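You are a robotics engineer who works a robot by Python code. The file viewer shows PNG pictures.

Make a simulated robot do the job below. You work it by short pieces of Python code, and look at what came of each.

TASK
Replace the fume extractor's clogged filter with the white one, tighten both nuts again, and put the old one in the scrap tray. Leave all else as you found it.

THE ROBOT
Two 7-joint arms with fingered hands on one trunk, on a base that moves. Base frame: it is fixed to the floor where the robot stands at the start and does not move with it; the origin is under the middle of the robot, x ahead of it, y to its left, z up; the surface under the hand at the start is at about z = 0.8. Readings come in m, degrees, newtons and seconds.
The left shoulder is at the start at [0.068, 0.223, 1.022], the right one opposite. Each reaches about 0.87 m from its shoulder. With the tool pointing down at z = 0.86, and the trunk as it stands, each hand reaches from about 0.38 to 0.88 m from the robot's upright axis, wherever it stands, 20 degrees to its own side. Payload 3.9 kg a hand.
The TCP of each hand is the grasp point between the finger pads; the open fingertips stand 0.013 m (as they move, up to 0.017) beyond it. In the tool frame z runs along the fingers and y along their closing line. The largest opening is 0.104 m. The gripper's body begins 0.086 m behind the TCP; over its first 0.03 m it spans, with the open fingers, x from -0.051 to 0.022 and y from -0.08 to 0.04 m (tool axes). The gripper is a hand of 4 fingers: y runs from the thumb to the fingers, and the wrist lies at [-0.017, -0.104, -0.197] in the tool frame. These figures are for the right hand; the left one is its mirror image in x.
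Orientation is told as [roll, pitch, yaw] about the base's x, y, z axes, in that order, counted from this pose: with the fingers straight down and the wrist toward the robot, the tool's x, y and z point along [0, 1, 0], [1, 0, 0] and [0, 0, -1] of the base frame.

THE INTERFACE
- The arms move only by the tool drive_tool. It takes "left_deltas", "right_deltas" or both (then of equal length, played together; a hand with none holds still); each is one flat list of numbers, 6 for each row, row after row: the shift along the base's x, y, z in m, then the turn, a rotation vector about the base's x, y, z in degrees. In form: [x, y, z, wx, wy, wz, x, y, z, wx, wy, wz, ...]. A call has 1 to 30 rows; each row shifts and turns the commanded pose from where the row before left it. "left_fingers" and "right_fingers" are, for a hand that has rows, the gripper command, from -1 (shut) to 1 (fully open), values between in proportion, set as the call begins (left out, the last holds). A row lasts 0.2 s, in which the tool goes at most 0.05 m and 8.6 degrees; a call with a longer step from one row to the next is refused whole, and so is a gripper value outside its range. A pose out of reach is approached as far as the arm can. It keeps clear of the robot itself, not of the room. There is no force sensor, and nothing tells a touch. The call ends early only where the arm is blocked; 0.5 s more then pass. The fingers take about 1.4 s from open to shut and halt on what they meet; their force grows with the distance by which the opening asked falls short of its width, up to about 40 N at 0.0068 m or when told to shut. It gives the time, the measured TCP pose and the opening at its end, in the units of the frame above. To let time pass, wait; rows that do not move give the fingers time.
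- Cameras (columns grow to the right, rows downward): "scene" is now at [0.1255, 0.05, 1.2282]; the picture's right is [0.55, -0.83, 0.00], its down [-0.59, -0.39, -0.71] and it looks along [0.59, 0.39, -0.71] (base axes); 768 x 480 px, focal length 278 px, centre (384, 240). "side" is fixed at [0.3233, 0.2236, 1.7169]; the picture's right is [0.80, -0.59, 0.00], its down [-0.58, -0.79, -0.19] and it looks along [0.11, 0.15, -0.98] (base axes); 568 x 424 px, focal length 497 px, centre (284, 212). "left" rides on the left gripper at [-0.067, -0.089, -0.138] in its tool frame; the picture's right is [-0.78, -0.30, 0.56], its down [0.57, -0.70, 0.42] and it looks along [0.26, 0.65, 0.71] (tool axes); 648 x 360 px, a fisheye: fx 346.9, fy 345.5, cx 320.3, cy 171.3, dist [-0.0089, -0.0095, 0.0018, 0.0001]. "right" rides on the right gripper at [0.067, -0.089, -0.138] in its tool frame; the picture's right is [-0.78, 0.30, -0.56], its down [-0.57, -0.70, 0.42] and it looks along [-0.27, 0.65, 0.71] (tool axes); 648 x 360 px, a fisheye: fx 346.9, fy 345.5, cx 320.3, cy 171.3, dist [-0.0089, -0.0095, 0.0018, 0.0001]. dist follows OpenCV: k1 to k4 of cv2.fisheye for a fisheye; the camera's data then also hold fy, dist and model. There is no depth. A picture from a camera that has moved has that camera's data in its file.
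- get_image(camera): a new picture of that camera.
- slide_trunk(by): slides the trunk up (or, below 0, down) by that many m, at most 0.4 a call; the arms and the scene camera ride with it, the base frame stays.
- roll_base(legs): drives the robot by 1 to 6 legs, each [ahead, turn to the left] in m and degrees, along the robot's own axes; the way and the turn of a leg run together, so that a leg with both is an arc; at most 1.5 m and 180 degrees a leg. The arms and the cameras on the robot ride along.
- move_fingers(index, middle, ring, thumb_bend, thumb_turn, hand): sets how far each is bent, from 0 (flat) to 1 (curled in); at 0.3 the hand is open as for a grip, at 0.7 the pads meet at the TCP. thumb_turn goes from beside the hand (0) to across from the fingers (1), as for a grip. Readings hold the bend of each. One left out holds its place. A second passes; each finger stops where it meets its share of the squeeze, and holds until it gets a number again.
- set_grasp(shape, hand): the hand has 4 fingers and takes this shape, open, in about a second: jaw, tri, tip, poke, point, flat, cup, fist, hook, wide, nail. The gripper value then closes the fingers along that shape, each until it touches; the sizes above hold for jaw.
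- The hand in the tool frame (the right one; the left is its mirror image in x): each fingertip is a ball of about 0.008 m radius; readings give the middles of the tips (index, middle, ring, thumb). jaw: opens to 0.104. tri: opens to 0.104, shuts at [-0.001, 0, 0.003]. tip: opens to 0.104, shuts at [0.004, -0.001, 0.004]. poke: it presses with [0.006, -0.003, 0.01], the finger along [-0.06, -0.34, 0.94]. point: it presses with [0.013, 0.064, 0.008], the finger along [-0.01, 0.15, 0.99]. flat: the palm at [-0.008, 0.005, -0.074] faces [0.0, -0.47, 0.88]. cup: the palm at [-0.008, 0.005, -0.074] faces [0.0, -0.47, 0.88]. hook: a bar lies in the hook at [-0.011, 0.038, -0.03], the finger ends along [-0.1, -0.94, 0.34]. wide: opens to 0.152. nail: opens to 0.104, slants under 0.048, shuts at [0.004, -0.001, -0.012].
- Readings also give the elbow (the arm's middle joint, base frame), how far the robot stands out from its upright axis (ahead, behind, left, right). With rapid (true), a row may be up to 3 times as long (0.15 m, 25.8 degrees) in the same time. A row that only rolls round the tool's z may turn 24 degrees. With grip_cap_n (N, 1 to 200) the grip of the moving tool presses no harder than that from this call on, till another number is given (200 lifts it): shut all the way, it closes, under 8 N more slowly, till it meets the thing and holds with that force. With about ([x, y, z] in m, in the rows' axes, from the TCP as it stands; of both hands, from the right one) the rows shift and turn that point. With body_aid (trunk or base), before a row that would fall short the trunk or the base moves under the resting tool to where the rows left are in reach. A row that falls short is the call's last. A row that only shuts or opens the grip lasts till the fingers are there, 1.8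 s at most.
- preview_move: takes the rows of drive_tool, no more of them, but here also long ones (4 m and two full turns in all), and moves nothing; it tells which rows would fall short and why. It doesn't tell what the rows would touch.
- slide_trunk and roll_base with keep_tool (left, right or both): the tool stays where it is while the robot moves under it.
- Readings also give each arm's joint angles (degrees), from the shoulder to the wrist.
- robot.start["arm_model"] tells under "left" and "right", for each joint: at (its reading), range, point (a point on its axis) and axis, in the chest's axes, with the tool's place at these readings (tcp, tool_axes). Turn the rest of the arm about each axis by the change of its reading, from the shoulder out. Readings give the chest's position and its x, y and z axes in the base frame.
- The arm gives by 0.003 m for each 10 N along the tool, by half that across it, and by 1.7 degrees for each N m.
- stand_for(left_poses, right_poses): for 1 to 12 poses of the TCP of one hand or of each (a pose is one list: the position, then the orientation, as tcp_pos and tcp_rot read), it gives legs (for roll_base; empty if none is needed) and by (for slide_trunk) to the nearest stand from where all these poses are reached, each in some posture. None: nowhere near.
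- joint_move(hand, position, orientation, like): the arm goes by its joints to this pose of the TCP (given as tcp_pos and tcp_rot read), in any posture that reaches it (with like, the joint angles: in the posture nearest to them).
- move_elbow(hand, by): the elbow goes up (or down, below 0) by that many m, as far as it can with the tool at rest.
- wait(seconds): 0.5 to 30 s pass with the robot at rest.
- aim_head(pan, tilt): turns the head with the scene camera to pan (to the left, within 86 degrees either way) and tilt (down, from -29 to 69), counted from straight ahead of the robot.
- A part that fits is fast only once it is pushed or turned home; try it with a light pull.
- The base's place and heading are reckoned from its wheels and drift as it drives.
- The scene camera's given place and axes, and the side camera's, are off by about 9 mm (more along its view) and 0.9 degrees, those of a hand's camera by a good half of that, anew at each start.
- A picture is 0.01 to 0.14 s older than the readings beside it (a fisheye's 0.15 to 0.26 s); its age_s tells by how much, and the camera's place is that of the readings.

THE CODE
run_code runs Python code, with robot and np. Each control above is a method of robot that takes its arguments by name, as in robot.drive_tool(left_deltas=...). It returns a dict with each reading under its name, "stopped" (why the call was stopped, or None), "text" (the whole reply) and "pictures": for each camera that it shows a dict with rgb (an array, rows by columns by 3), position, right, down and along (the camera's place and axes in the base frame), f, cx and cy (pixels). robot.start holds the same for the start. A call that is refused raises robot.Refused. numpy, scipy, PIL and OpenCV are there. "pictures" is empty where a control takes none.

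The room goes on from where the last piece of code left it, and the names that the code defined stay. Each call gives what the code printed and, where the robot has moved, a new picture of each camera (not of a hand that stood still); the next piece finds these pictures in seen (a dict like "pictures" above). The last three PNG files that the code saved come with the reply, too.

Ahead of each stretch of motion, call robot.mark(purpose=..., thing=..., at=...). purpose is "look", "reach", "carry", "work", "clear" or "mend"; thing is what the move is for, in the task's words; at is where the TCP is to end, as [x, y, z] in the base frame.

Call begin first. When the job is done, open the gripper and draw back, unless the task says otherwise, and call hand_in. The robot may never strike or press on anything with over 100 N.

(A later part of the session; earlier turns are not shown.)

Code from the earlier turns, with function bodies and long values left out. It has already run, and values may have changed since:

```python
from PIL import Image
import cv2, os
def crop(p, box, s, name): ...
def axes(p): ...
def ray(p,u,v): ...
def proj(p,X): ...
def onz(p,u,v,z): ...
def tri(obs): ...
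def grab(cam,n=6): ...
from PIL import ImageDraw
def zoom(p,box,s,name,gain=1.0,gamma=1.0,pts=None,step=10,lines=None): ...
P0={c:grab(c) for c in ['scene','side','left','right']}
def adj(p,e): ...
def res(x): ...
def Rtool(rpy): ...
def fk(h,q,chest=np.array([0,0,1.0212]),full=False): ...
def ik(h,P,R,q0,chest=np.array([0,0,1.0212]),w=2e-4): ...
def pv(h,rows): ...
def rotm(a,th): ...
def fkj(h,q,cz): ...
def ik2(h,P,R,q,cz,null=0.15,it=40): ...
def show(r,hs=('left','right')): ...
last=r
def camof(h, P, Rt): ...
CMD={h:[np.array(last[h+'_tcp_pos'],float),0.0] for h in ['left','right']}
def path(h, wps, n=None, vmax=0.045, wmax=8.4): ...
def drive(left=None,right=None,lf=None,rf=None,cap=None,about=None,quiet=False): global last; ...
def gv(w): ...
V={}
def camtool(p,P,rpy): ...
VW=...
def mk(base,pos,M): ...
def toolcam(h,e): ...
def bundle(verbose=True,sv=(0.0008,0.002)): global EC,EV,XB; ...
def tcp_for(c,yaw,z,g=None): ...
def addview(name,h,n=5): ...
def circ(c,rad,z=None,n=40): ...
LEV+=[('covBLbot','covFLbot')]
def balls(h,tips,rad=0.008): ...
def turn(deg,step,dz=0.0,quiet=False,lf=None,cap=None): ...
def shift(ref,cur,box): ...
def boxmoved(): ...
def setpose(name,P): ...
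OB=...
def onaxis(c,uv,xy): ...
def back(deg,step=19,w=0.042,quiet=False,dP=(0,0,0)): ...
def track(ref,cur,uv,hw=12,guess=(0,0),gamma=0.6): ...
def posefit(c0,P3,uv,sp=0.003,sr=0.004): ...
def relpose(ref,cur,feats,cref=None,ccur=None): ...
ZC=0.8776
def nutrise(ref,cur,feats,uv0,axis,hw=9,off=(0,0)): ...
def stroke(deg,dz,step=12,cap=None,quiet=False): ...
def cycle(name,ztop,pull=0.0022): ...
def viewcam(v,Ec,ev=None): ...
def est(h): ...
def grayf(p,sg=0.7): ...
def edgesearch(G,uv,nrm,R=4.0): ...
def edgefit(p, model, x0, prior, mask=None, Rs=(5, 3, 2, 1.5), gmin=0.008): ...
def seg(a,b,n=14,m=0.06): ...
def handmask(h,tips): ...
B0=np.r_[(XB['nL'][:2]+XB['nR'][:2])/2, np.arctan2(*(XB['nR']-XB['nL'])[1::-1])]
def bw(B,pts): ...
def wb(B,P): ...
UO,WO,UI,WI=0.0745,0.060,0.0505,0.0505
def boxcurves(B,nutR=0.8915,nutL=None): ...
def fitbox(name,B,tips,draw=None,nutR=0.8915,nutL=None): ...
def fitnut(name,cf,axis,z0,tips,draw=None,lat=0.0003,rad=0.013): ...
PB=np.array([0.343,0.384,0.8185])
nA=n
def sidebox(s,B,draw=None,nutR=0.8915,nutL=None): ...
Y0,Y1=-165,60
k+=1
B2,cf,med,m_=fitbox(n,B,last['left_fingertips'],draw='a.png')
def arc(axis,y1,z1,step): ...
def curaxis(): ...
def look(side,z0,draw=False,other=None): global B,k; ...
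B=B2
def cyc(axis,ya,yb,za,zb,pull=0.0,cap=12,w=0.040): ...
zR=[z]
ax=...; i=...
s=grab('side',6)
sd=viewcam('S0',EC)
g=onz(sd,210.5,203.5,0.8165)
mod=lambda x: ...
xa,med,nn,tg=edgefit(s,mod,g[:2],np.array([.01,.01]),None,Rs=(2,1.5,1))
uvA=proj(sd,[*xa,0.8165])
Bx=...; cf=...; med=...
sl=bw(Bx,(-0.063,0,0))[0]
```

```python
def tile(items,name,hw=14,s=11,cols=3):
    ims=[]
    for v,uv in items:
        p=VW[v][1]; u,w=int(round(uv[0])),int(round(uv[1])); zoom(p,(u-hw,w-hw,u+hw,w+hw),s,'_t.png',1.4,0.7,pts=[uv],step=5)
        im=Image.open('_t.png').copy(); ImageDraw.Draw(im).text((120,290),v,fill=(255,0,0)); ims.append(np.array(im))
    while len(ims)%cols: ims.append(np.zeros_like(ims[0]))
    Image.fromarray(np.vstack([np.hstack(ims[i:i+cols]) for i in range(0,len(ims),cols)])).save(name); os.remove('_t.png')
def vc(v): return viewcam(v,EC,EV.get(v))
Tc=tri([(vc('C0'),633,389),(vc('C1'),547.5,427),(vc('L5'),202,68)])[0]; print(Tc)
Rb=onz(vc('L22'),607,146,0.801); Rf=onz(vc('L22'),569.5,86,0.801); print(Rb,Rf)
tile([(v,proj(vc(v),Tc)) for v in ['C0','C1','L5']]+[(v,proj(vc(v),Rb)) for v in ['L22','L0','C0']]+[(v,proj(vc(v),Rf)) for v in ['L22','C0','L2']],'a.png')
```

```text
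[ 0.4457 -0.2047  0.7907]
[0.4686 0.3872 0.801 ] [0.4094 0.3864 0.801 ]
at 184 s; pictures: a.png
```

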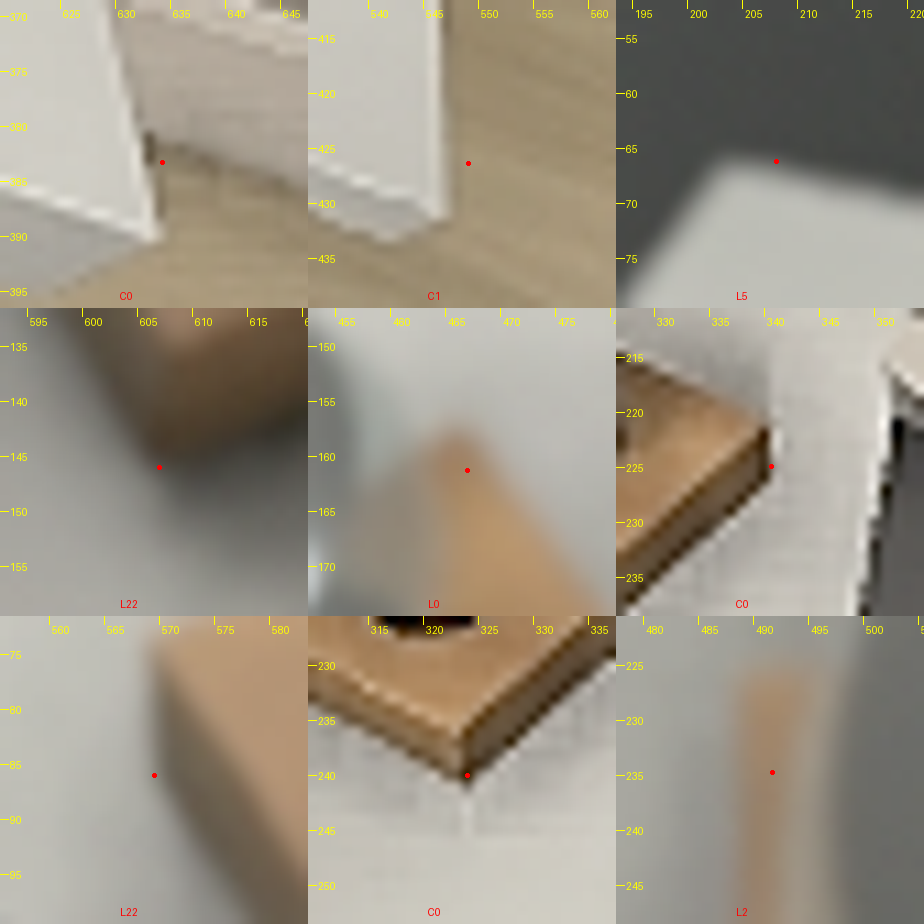

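```python
OB+=[('C0','Tc',(634,390.3),0.6),('C1','Tc',(546.3,431.3),0.6),('L5','Tc',(202.3,65.5),0.7),
('L22','Rb',(607,146),0.8),('C0','Rb',(340.3,226),0.6),('L22','Rf',(569.5,86),1.0),('C0','Rf',(324,241),0.6),
('L22','RbT',(607.5,134.5),0.8),('C0','RbT',(340.3,221),0.6),('L0','RbT',(466.3,156.8),0.7),('S0','RbT',(290.7,190),0.6),
('L22','RfT',(569.3,73.5),0.8),('C0','RfT',(323.7,236.3),0.6),('S0','RfT',(265.5,209),0.6),('L2','RfT',(488,225),1.0),
('S0','nA',(209.6,203.2),0.4),(nA,'nA',(307,247.2),0.5)]
LEV+=[('Tc','Rb'),('Tc','Rf'),('RbT','RfT')]
VWall=dict(VW); keep={o[0] for o in OB}
VW={v:VWall[v] for v in VWall if v in keep}
setpose('L22',[0.5035,0.2031,0.9034])
# ties of L22 to the box, through the right nut (moved by <1 mm)
OB+=[('L22','nR2',(314.8,247.2),0.5),('S0','nR2',(372.4,254.0),0.4)]; LEV+=[('nR','nR2')]
ECold={c:EC[c].copy() for c in EC}
bundle(sv=(0.0005,0.002)); VWall.update(VW); VW=VWall
```

```text
cost 114.27167037103975 139
scene [-0.0059 -0.0075  0.0148 -0.0108  0.0095 -0.0096]
side [ 0.0036 -0.0059  0.0015  0.0011  0.0021 -0.0097]
left [-0.0028  0.0053  0.0116 -0.006   0.0002 -0.0055]
right [ 0.0028  0.0005 -0.0013 -0.0002  0.0015  0.0007]
L0 [ 0.0005 -0.0001  0.0003 -0.0012 -0.0006  0.0013]
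R0 [-0.0003 -0.0002 -0.     -0.001   0.0006  0.0002]
L1 [-0.0002 -0.0002  0.0005 -0.0012  0.0001  0.0022]
R1 [ 0.0002  0.0004  0.0001  0.0009 -0.0004 -0.0005]
L2 [-0.0001  0.0002 -0.0002 -0.0029 -0.0015  0.0016]
L3 [ 0.0005 -0.0003  0.0001 -0.      0.      0.    ]
L4 [ 0.0002 -0.0003  0.0002 -0.      0.      0.    ]
L5 [-0.0007  0.0008 -0.001   0.0036  0.001  -0.0091]
L6 [ 0.0003  0.0001 -0.      0.001  -0.0019  0.0042]
L21 [-0.0001 -0.     -0.     -0.      0.     -0.    ]
L22 [-0.0003 -0.0002 -0.0001 -0.0006 -0.0001  0.0008]
BL [0.4832 0.3497 0.8775] [0.0004 0.0004 0.0008]
BR [0.5589 0.2217 0.8775] [0.0006 0.0005 0.0008]
FL [0.38   0.2891 0.8777] [0.0003 0.0004 0.0008]
FR [0.4557 0.1608 0.8776] [0.0007 0.0007 0.0008]
Rb [0.4669 0.3882 0.7958] [0.0008 0.0009 0.0013]
RbT [0.4671 0.3858 0.8135] [0.0006 0.0006 0.0011]
Rf [0.4075 0.3871 0.7959] [0.001  0.001  0.0013]
RfT [0.408  0.3855 0.8135] [0.0006 0.0006 0.0011]
Tc [ 0.4388 -0.2024  0.7957] [0.0016 0.0015 0.0013]
bodyFLbot [0.3792 0.2879 0.8038] [0.0007 0.0007 0.0013]
card [0.6126 0.2503 0.8039] [0.0008 0.0006 0.0013]
covBLbot [0.4834 0.3494 0.8571] [0.0004 0.0005 0.0011]
covFLbot [0.3801 0.2889 0.8572] [0.0004 0.0006 0.001 ]
hBL [0.465  0.273  0.8943] [0.0007 0.0006 0.001 ]
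hFL [0.4559 0.2671 0.8943] [0.0006 0.0006 0.0009]
hFR [0.4747 0.2374 0.8941] [0.0007 0.0006 0.001 ]
nA [0.3315 0.4543 0.8114] [0.0006 0.0009 0.0014]
nL [0.4377 0.3096 0.8916] [0.0003 0.0004 0.0008]
nR [0.5017 0.2011 0.8919] [0.0005 0.0005 0.0008]
nR2 [0.5024 0.2025 0.8918] [0.0005 0.0006 0.0008]
wBL [ 0.5971 -0.0096  0.8141] [0.0011 0.001  0.0012]
wBR [ 0.5931 -0.1013  0.814 ] [0.0012 0.0012 0.0012]
wFL [ 0.5052 -0.0054  0.814 ] [0.0008 0.0009 0.0011]
wFR [ 0.5013 -0.0971  0.8141] [0.001  0.0011 0.0012]
at 184 s; pictures: none, as the robot has not moved
```

```python
OB=[o for o in OB if o[1]!='Tc']; LEV=[l for l in LEV if 'Tc' not in l]+[('Rb','Rf')]
def rebundle(verbose=True):
    global VW
    VWall=dict(VW); keep={o[0] for o in OB}; VW={v:VWall[v] for v in VWall if v in keep}
    try: bundle(verbose,sv=(0.0005,0.002))
    finally: VW=VWall
rebundle(False); print({n:XB[n] for n in ['Rb','Rf','RbT','nA','wFL','nL','BL','card']},EC['left'])
PB[2]=0.815
robot.mark(purpose='carry',thing='right nut',at=list(PB))
P=CMD['left'][0]
rows=path('left',[(P+[0,0,0.024],60,0.008),((0.40,0.30,0.945),-40),((PB[0],PB[1],0.90),-120),((PB[0],PB[1],0.825),-120,0.025)])
print(len(rows)); r=drive(rows)
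k+=1; n=f'L{k}'; c=addview(n,'left',4); setpose(n,est('left')); c=viewcam(n,EC); nB0=n
zoom(V[n],(200,140,480,360),4,'a.png',1.5,0.8,lines=[proj(c,circ(XB['nA'],0.013))],step=20)
```

```text
{'Rb': array([0.4672, 0.3872, 0.7989]), 'Rf': array([0.408 , 0.3862, 0.799 ]), 'RbT': array([0.4669, 0.3857, 0.8148]), 'nA': array([0.3315, 0.4547, 0.8117]), 'wFL': array([ 0.5052, -0.0066,  0.8117]), 'nL': array([0.4378, 0.3097, 0.8916]), 'BL': array([0.4833, 0.3499, 0.8777]), 'card': array([0.6129, 0.2503, 0.8042])} [-0.003   0.0049  0.0117 -0.0052 -0.0023 -0.0093]
28
left cmd [0.343 0.384 0.825] -120.0 meas [0.343, 0.3852, 0.8209] [-0.1, -0.2, -120.2] w 0.0153 bend [0.63, 0.64, 1.0, 0.64, 1.0] 
    tips [[-0.008, 0.0157, 0.0045], [0.0105, 0.0158, 0.0044], [0.031, -0.0039, -0.0639], [-0.0011, -0.0171, 0.0032]] q [15, 76, -50, 94, 111, -70, -117]
L32 cmd [0.343 0.384 0.825] read [0.343, 0.3852, 0.8209] cam [0.3429 0.3842 0.8197] fk [0.3427 0.3842 0.82  ]
at 190 s; pictures: scene, left, side, a.png
```

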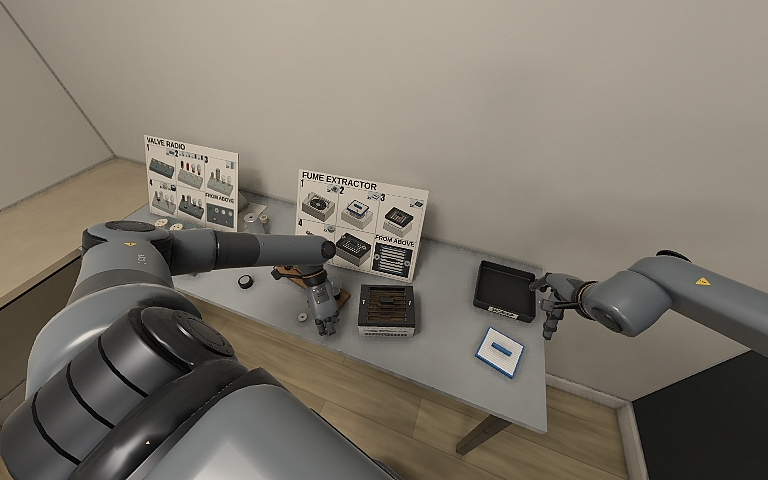

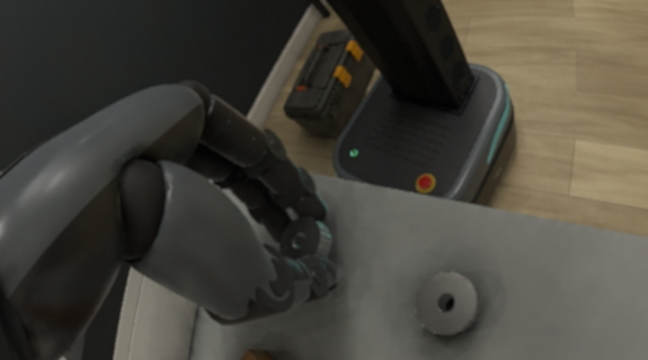

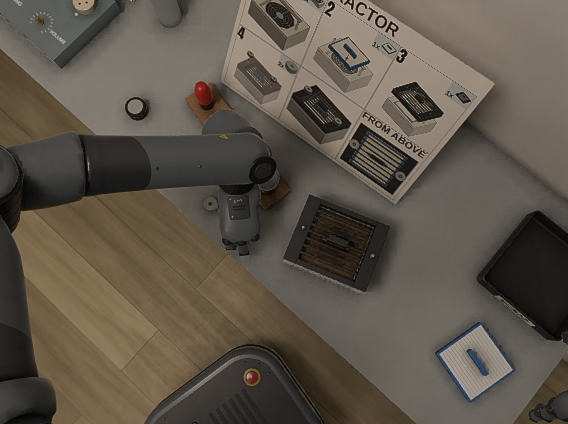

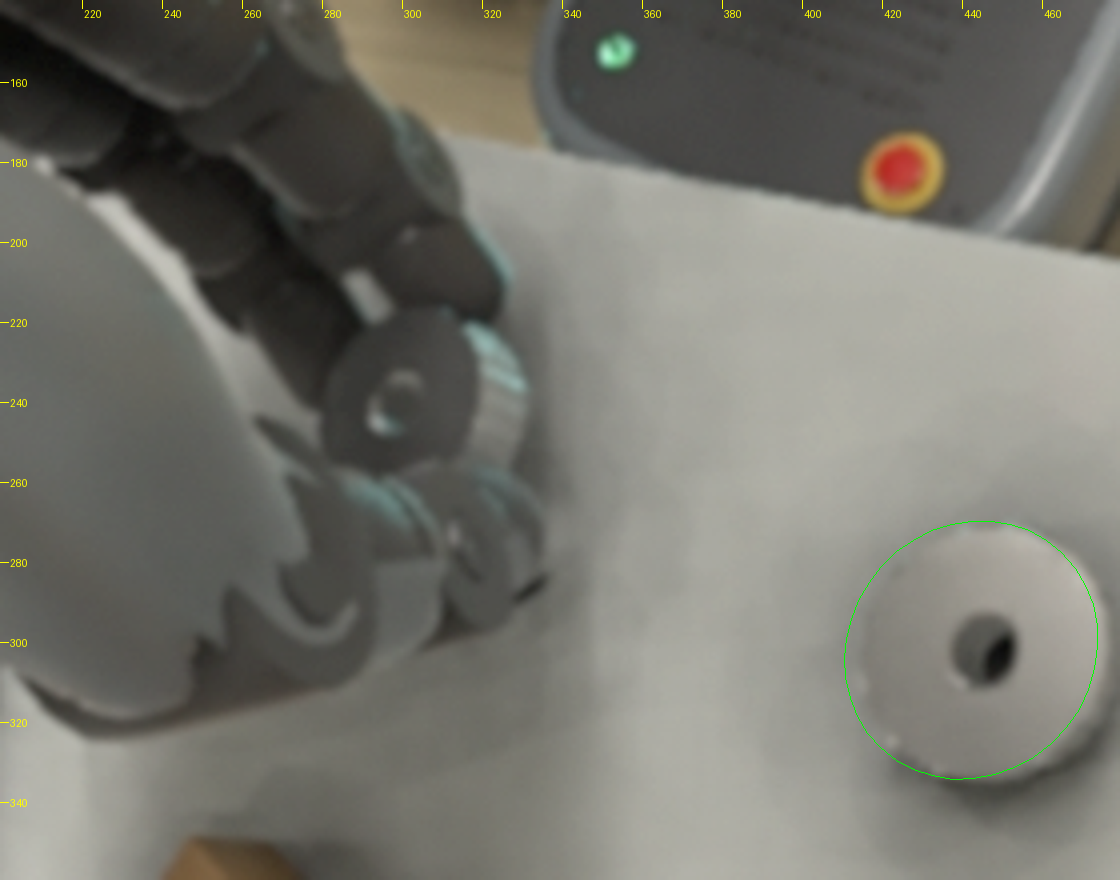

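```python
OB+=[(nB0,'nA',(445.7,302),0.4)]
rebundle(False); print({n:XB[n] for n in ['Rb','Rf','RbT','nA','wFL','nL','BL','card']},EC['left'],EV[nB0],EV[nA])
print(tri([(viewcam(nA,EC),307,247.2),(viewcam(nB0,EC),445.7,302)]))
c=viewcam(nB0,EC,EV[nB0])
zoom(V[nB0],(400,255,500,350),9,'a.png',1.5,0.8,lines=[proj(c,circ(XB['nA'],0.013)),proj(c,circ(XB['nA'],0.0032))]+[proj(c,circ(XB['nA'],0.0032,XB['nA'][2]-d)) for d in (0.010,0.014)])
print(last['chest position'],last['trunk travel left (down, up)'])
```

```text
{'Rb': array([0.4673, 0.3872, 0.7989]), 'Rf': array([0.408 , 0.3863, 0.799 ]), 'RbT': array([0.4669, 0.3858, 0.8148]), 'nA': array([0.3311, 0.4558, 0.8125]), 'wFL': array([ 0.5049, -0.0066,  0.8116]), 'nL': array([0.4378, 0.3098, 0.8916]), 'BL': array([0.4833, 0.3499, 0.8777]), 'card': array([0.6127, 0.2503, 0.8043])} [-0.0028  0.005   0.0118 -0.0049 -0.0017 -0.0089] [ 0.0003 -0.0005  0.0001  0.0001 -0.     -0.0002] [-0.0003  0.0002 -0.0002  0.      0.     -0.    ]
(array([0.331 , 0.4569, 0.8145]), [0.0003, 0.0003])
[0.0, 0.0, 1.3218] [-0.775, 0.165]
at 190 s; pictures: a.png
```

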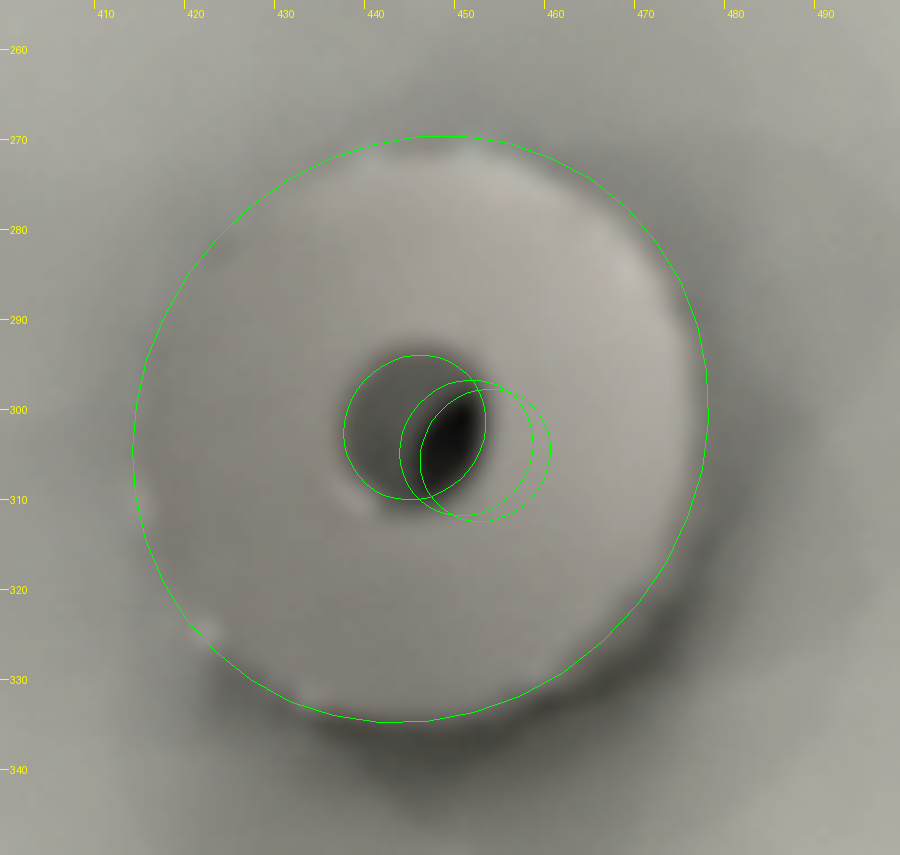

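```python
ZT=0.7995
CMD['left'][0]=est('left')+[0,0,0.0008]
r=drive([[0,0,-0.004,0,0,0],[0,0,-0.0025,0,0,0]])
robot.mark(purpose='clear',thing='right nut',at=[PB[0],PB[1],0.85])
r=drive(np.zeros((1,6)),lf=gv(0.044))
k+=1; n=f'L{k}'; c=addview(n,'left',4); setpose(n,est('left')); c=viewcam(n,EC); nB=n
x,md,nn=fitnut(n,c,est('left'),ZT+0.014,last['left_fingertips'],draw='a.png',lat=0.003); uv=proj(c,x); NB=onz(c,*uv,0.8135); print('nut on table',x,uv,NB)
s=grab('side'); Bs,med,nn=sidebox(s,B,'b.png',nutR=None); Bs0,_,_=sidebox(P0['side'],B0,nutR=None); Bside=B0+Bs-Bs0; print(Bside,B,np.degrees(Bside[2]))
```

```text
left cmd [0.3429 0.3845 0.8145] -120.0 meas [0.3424, 0.3838, 0.815] [-0.1, -0.1, -120.2] w 0.0153 bend [0.63, 0.64, 1.0, 0.64, 1.0] 
    tips [[-0.008, 0.0157, 0.0045], [0.0105, 0.0158, 0.0044], [0.031, -0.0039, -0.0639], [-0.0011, -0.0171, 0.0032]] q [15, 75, -50, 93, 111, -69, -117]
left cmd [0.3429 0.3845 0.8145] -120.0 meas [0.3427, 0.3835, 0.8149] [-0.1, -0.1, -120.2] w 0.0439 bend [0.53, 0.53, 0.95, 0.53, 1.0] 
    tips [[-0.0086, 0.0301, 0.0035], [0.0109, 0.0306, 0.0035], [0.0293, -0.0075, -0.0548], [0.0007, -0.0312, 0.0028]] q [15, 75, -50, 93, 110, -69, -117]
L33 cmd [0.3429 0.3845 0.8145] read [0.3427, 0.3835, 0.8149] cam [0.3433 0.3848 0.8143] fk [0.3432 0.3846 0.8147]
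nut on table [0.3442 0.3775 0.8062] [302.5478 242.0727] [0.3431 0.3837 0.8135]
[ 0.4686  0.2549 -1.0198] [ 0.4676  0.2558 -1.0109] -58.43132139263767
at 192 s; pictures: scene, left, side, a.png, b.png
```

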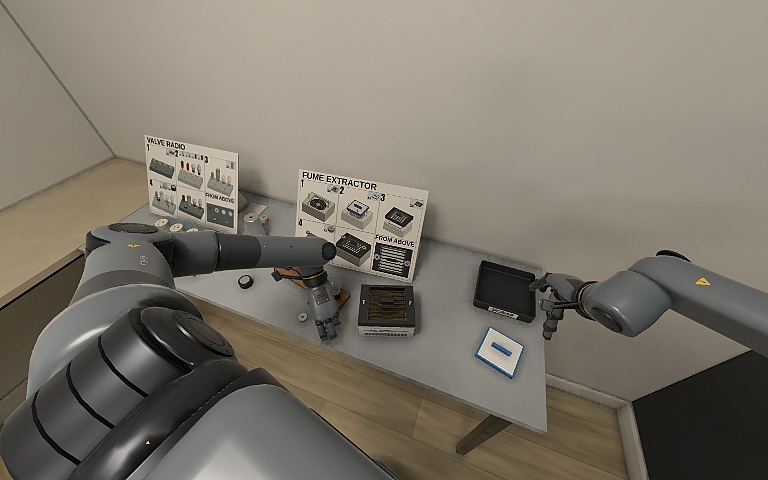

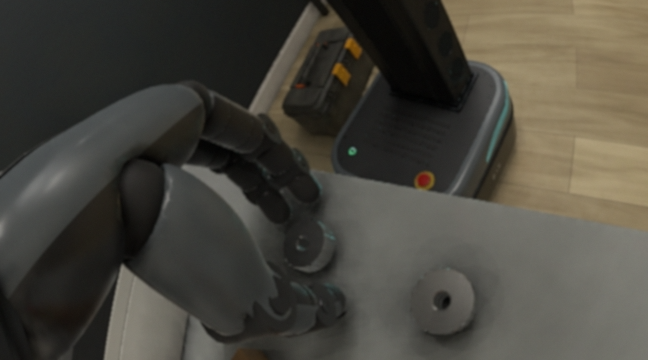

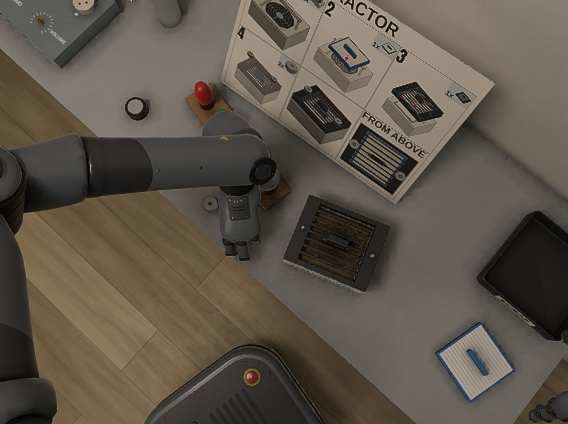

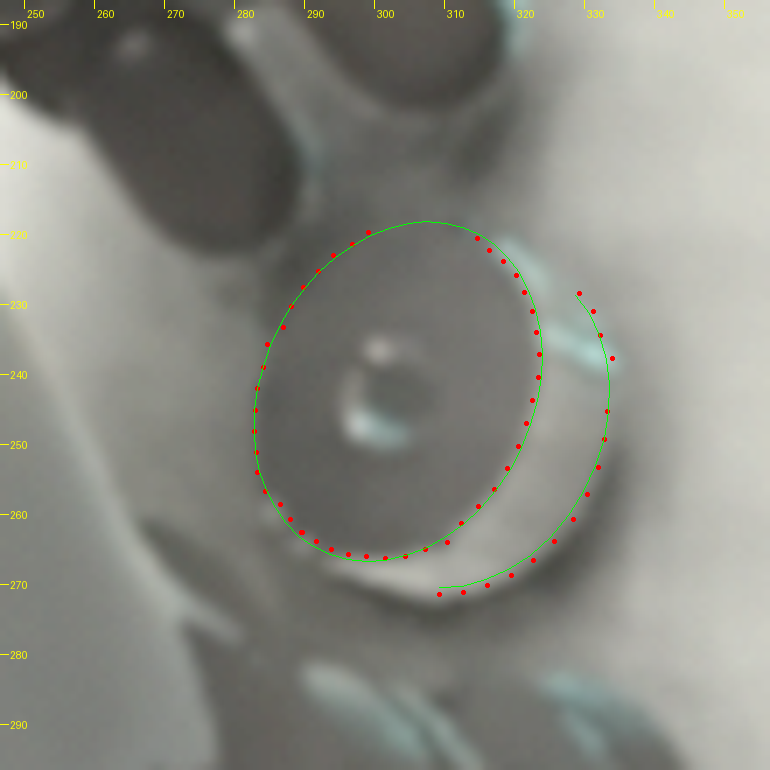

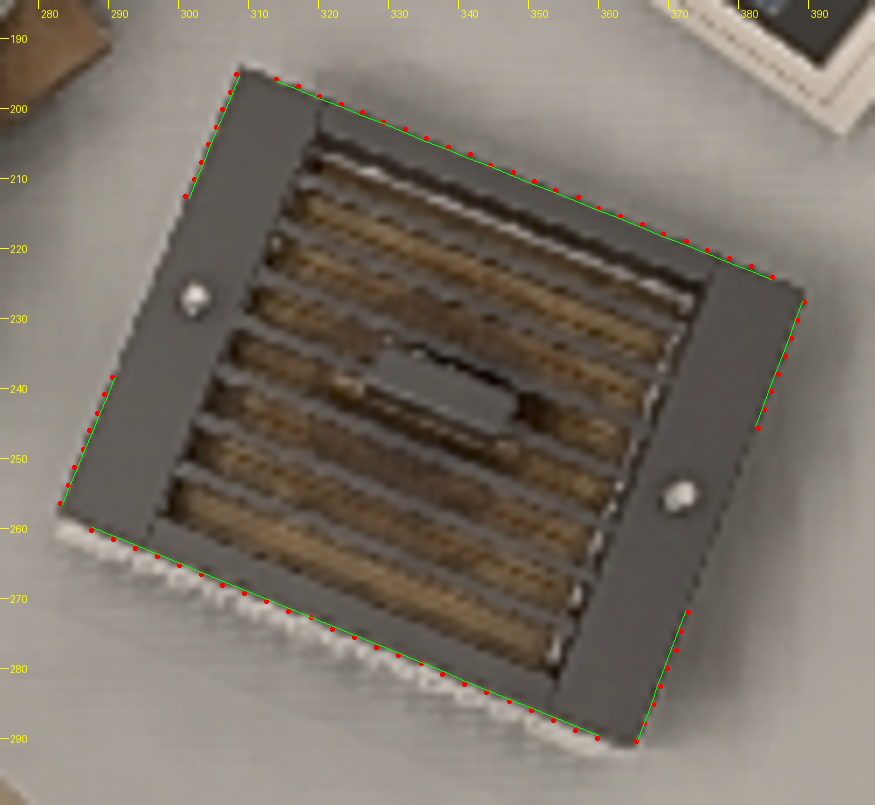

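```python
NA=np.array([0.3311,0.456,0.8135])
B=Bside.copy(); YC=np.degrees(B[2])-90; GH=np.array([0.001,-0.0003,0])
T=tcp_for(B[:2],YC,0.912,GH)
robot.mark(purpose='reach',thing='cover',at=[T[0],T[1],0.893])
P=CMD['left'][0]
rows=path('left',[(P+[0,0,0.03],-120,0.015),((0.348,0.365,0.92),-128),((0.44,0.28,0.94),-145),(T+[0,0,0.018],YC),(T,YC,0.009)])
r=drive(rows)
k+=1; n=f'L{k}'; c=addview(n,'left',4); setpose(n,est('left'))
B2,cf,med,m_=fitbox(n,B,last['left_fingertips'],nutR=None); print(B2,np.degrees(B2[2]),B,med,m_)
def hcurves(B,z=0.8943): return [bw(B,l) for l in [seg((-.018,.0055,z),(.018,.0055,z)),seg((-.018,-.0055,z),(.018,-.0055,z)),seg((-.018,-.0055,z),(-.018,.0055,z),5),seg((.018,-.0055,z),(.018,.0055,z),5)]]
zoom(V[n],(200,80,520,360),3.6,'a.png',2.0,0.6,lines=[proj(cf,l) for l in boxcurves(B2,None)+hcurves(B2)],step=20)
```

```text
left cmd [0.4678 0.2556 0.912 ] -148.4 meas [0.4672, 0.2564, 0.9118] [0.0, 0.1, -148.7] w 0.0442 bend [0.53, 0.53, 0.95, 0.53, 1.0] 
    tips [[-0.0086, 0.0301, 0.0035], [0.0109, 0.0306, 0.0035], [0.0297, -0.0064, -0.0536], [0.0007, -0.0312, 0.0028]] q [41, 56, -53, 89, 101, -95, -114]
L34 cmd [0.4678 0.2556 0.912 ] read [0.4672, 0.2564, 0.9118] cam [0.4675 0.2549 0.9128] fk [0.4695 0.2552 0.9126]
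[ 0.4721  0.2566 -1.0191] -58.39082745239239 [ 0.4686  0.2549 -1.0198] 0.13731581617520727 37
at 194 s; pictures: scene, left, side, a.png
```

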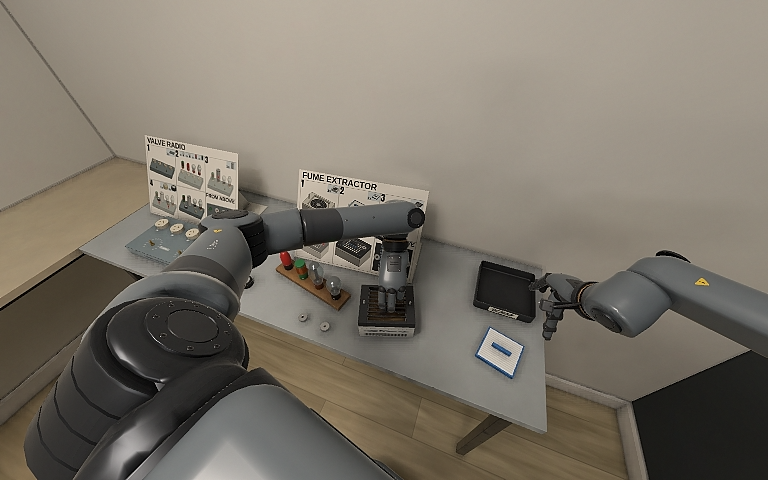

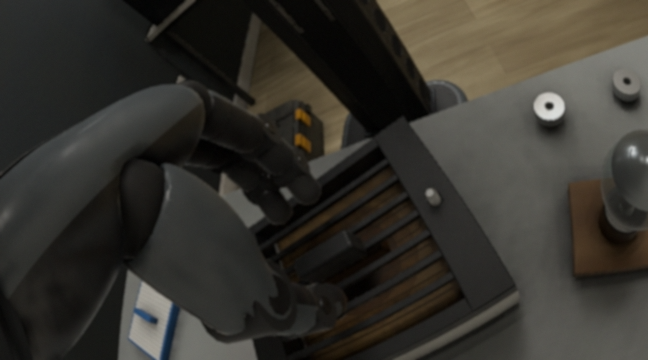

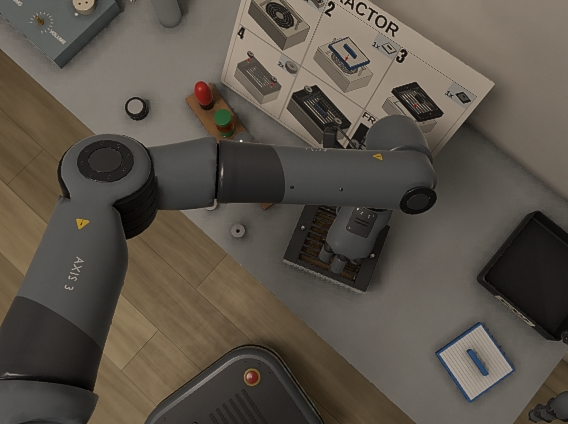

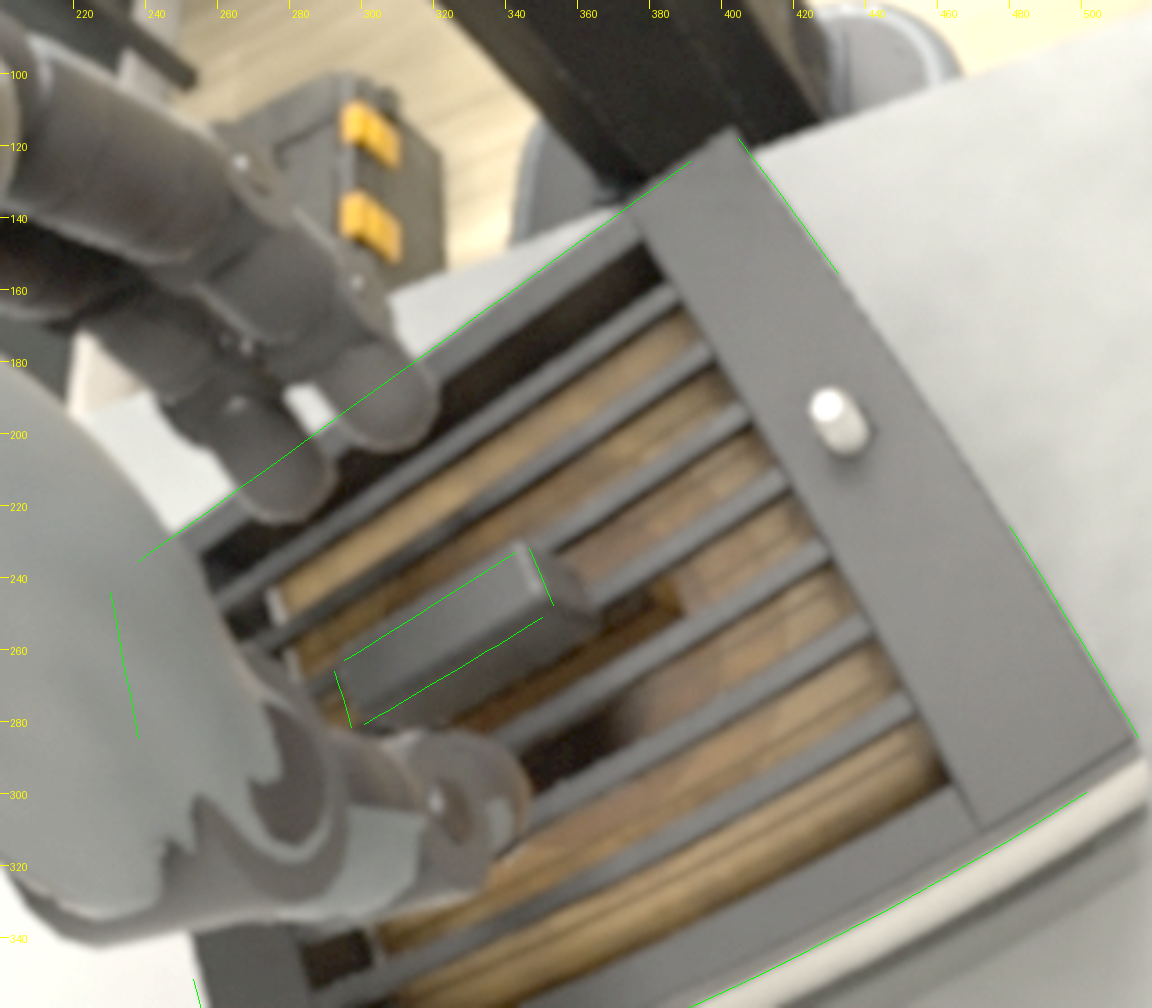

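```python
def fitbox2(name,B,tips,curves,Rs=(3,2,1.5),pr=(.003,.003,.02,.001,.002,.002)):
    c0=viewcam(name,EC); h=VW[name][0]; M=handmask(h,tips)
    cam=lambda x:adj(c0,np.r_[0,0,x[3],x[4],x[5],0])
    mod=lambda x:[proj(cam(x),l) for l in curves(x[:3])]
    x,med,n_,tg=edgefit(V[name],mod,np.r_[B,0,0,0],np.array(pr),M,Rs=Rs)
    return x[:3],cam(x),med,n_,tg
def cov2(B):
    L=boxcurves(B,None)[1:]+[bw(B,seg((-UO,WO,0.8576),(UO,WO,0.8576),20)),bw(B,seg((-0.05,0.0515,ZC),(0.05,0.0515,ZC),12)),bw(B,seg((-0.05,-0.0515,ZC),(0.05,-0.0515,ZC),12))]
    return L
B2,cf,med,m_,tg=fitbox2(n,B,last['left_fingertips'],cov2); print(B2,np.degrees(B2[2]),B,med,m_)
sl=bw(B2,(-0.063,0,0))[0]
zoom(V[n],(200,80,540,360),3.4,'a.png',2.0,0.6,lines=[proj(cf,l) for l in cov2(B2)+hcurves(B2)+[circ(sl,0.003,ZC),circ(sl,0.003,ZC+0.011)]],step=20,pts=tg)
```

```text
[ 0.4698  0.2554 -1.0181] -58.33294642332816 [ 0.4686  0.2549 -1.0198] 0.34195364497592 51
at 194 s; pictures: a.png
```

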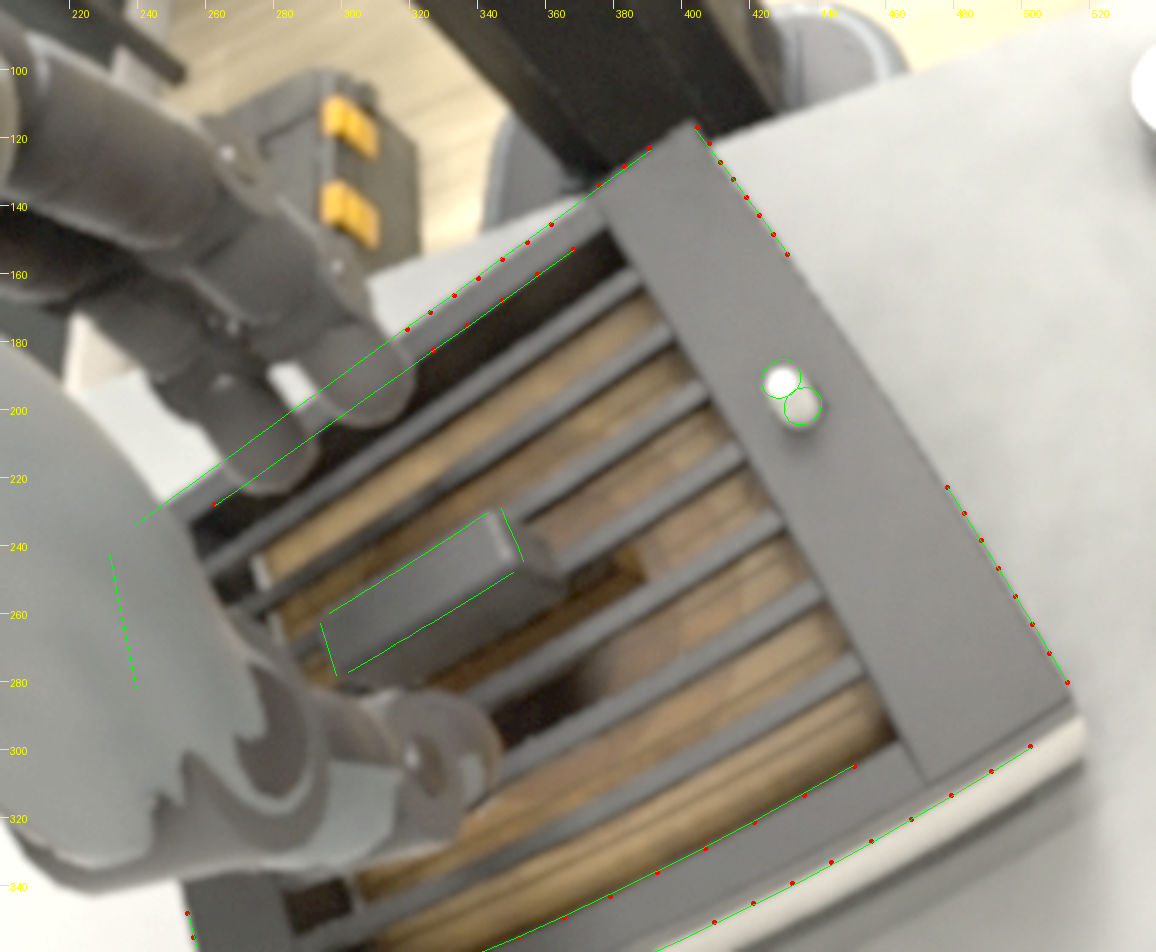

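```python
B=np.array([0.4694,0.2552,B2[2]])
T=tcp_for(B[:2],YC,0.8932,GH)
r=drive(path('left',[(T,YC,0.008)]),lf=gv(0.028),quiet=True)
r=drive(np.zeros((1,6)),lf=-1,cap=20)
k+=1; n=f'L{k}'; c=addview(n,'left',6); setpose(n,est('left')); nC0=n; COVP=CMD['left'][0].copy(); COVE=est('left')
B3,cf,med,m_,tg=fitbox2(n,B,last['left_fingertips'],cov2); print(B3,np.degrees(B3[2]),med,m_)
zoom(V[n],(200,60,560,360),3.2,'a.png',2.0,0.6,lines=[proj(cf,l) for l in cov2(B3)]+balls('left',last['left_fingertips']),step=20,pts=tg)
```

```text
left cmd [0.4686 0.2559 0.8932] -148.4 meas [0.4671, 0.2564, 0.8929] [0.0, 0.1, -148.7] w 0.0058 bend [0.68, 0.68, 0.98, 0.67, 1.0] 
    tips [[-0.0082, 0.011, 0.0043], [0.011, 0.0104, 0.0044], [0.0308, -0.0074, -0.0591], [0.0003, -0.0121, 0.0036]] q [40, 54, -54, 86, 100, -94, -116]
L35 cmd [0.4686 0.2559 0.8932] read [0.4671, 0.2564, 0.8929] cam [0.4677 0.2563 0.8938] fk [0.4687 0.2565 0.8929]
[ 0.469   0.2564 -1.0199] -58.4336289546288 0.2585206942082514 48
at 197 s; pictures: scene, left, side, a.png
```

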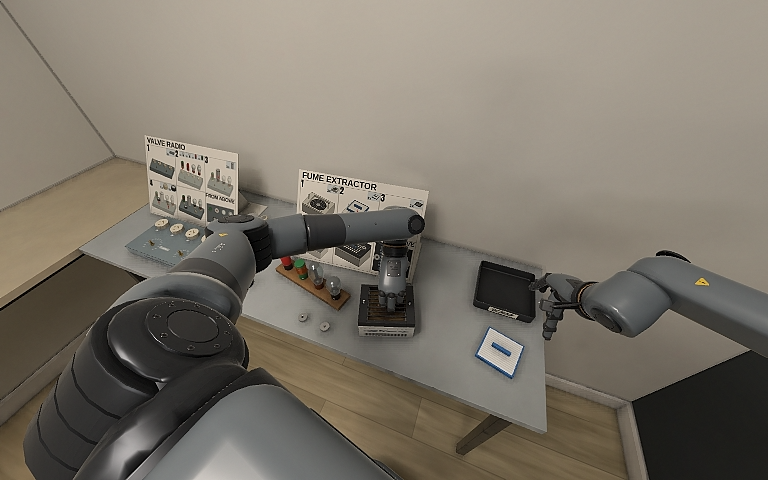

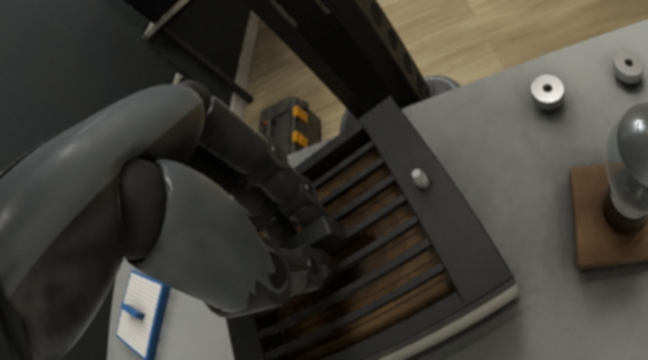

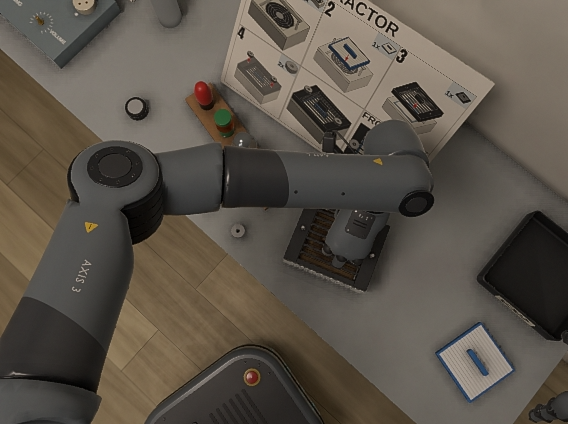

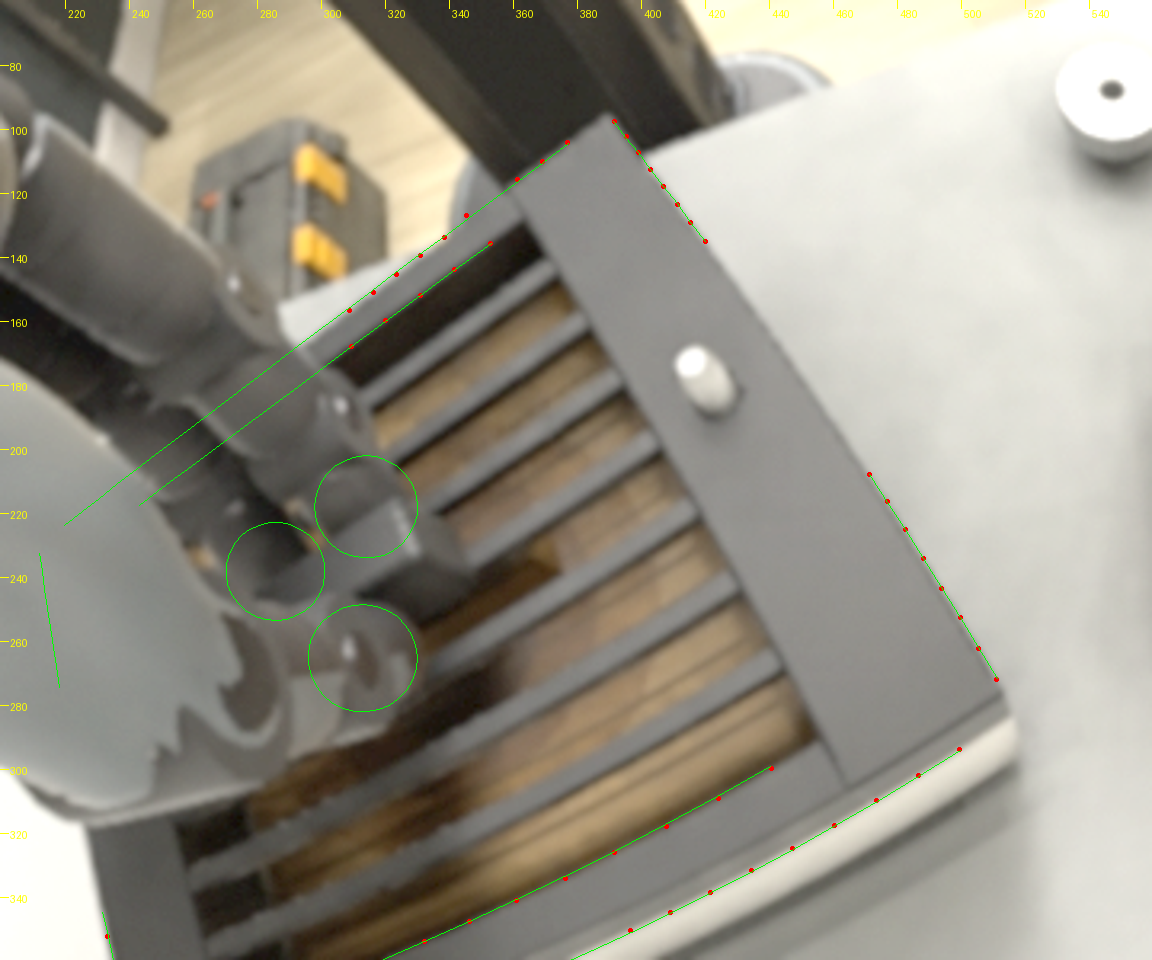

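```python
HOLD=np.array([0.37,0.47,1.02])
robot.mark(purpose='carry',thing='cover',at=list(HOLD))
r=drive([[0,0,0.003,0,0,0],[0,0,0.004,0,0,0]]+[[0,0,0.006,0,0,0]]*6)
k+=1; n=f'L{k}'; c=addview(n,'left',6); setpose(n,est('left')); nC1=n
for uv in [(388,96),(511,276),(464,304),(362,120)]: print(uv,track(V[nC0],V[n],uv,hw=9))
zoom(V[n],(200,60,560,360),3.2,'a.png',2.0,0.6,step=20)
s=grab('scene'); zoom(s,(340,250,440,350),8,'b.png',1.4,0.7)
```

```text
left cmd [0.4686 0.2559 0.9362] -148.4 meas [0.4701, 0.256, 0.9381] [0.1, 0.2, -148.7] w 0.0055 bend [0.68, 0.68, 1.0, 0.67, 1.0] 
    tips [[-0.0082, 0.011, 0.0043], [0.011, 0.0104, 0.0044], [0.0299, -0.0047, -0.0636], [0.0003, -0.0121, 0.0036]] q [42, 58, -52, 92, 104, -96, -112]
L36 cmd [0.4686 0.2559 0.9362] read [0.4701, 0.256, 0.9381] cam [0.4705 0.2557 0.9371] fk [0.4702 0.2558 0.9367]
(388, 96) (array([388.7425,  97.7304]), 0.9972009804352346)
(511, 276) (array([511.2876, 276.4142]), 0.9935266930456067)
(464, 304) (array([464.4895, 305.1395]), 0.9688897204139902)
(362, 120) (array([363.8024, 121.0687]), 0.9893929535101668)
at 199 s; pictures: scene, left, side, a.png, b.png
```

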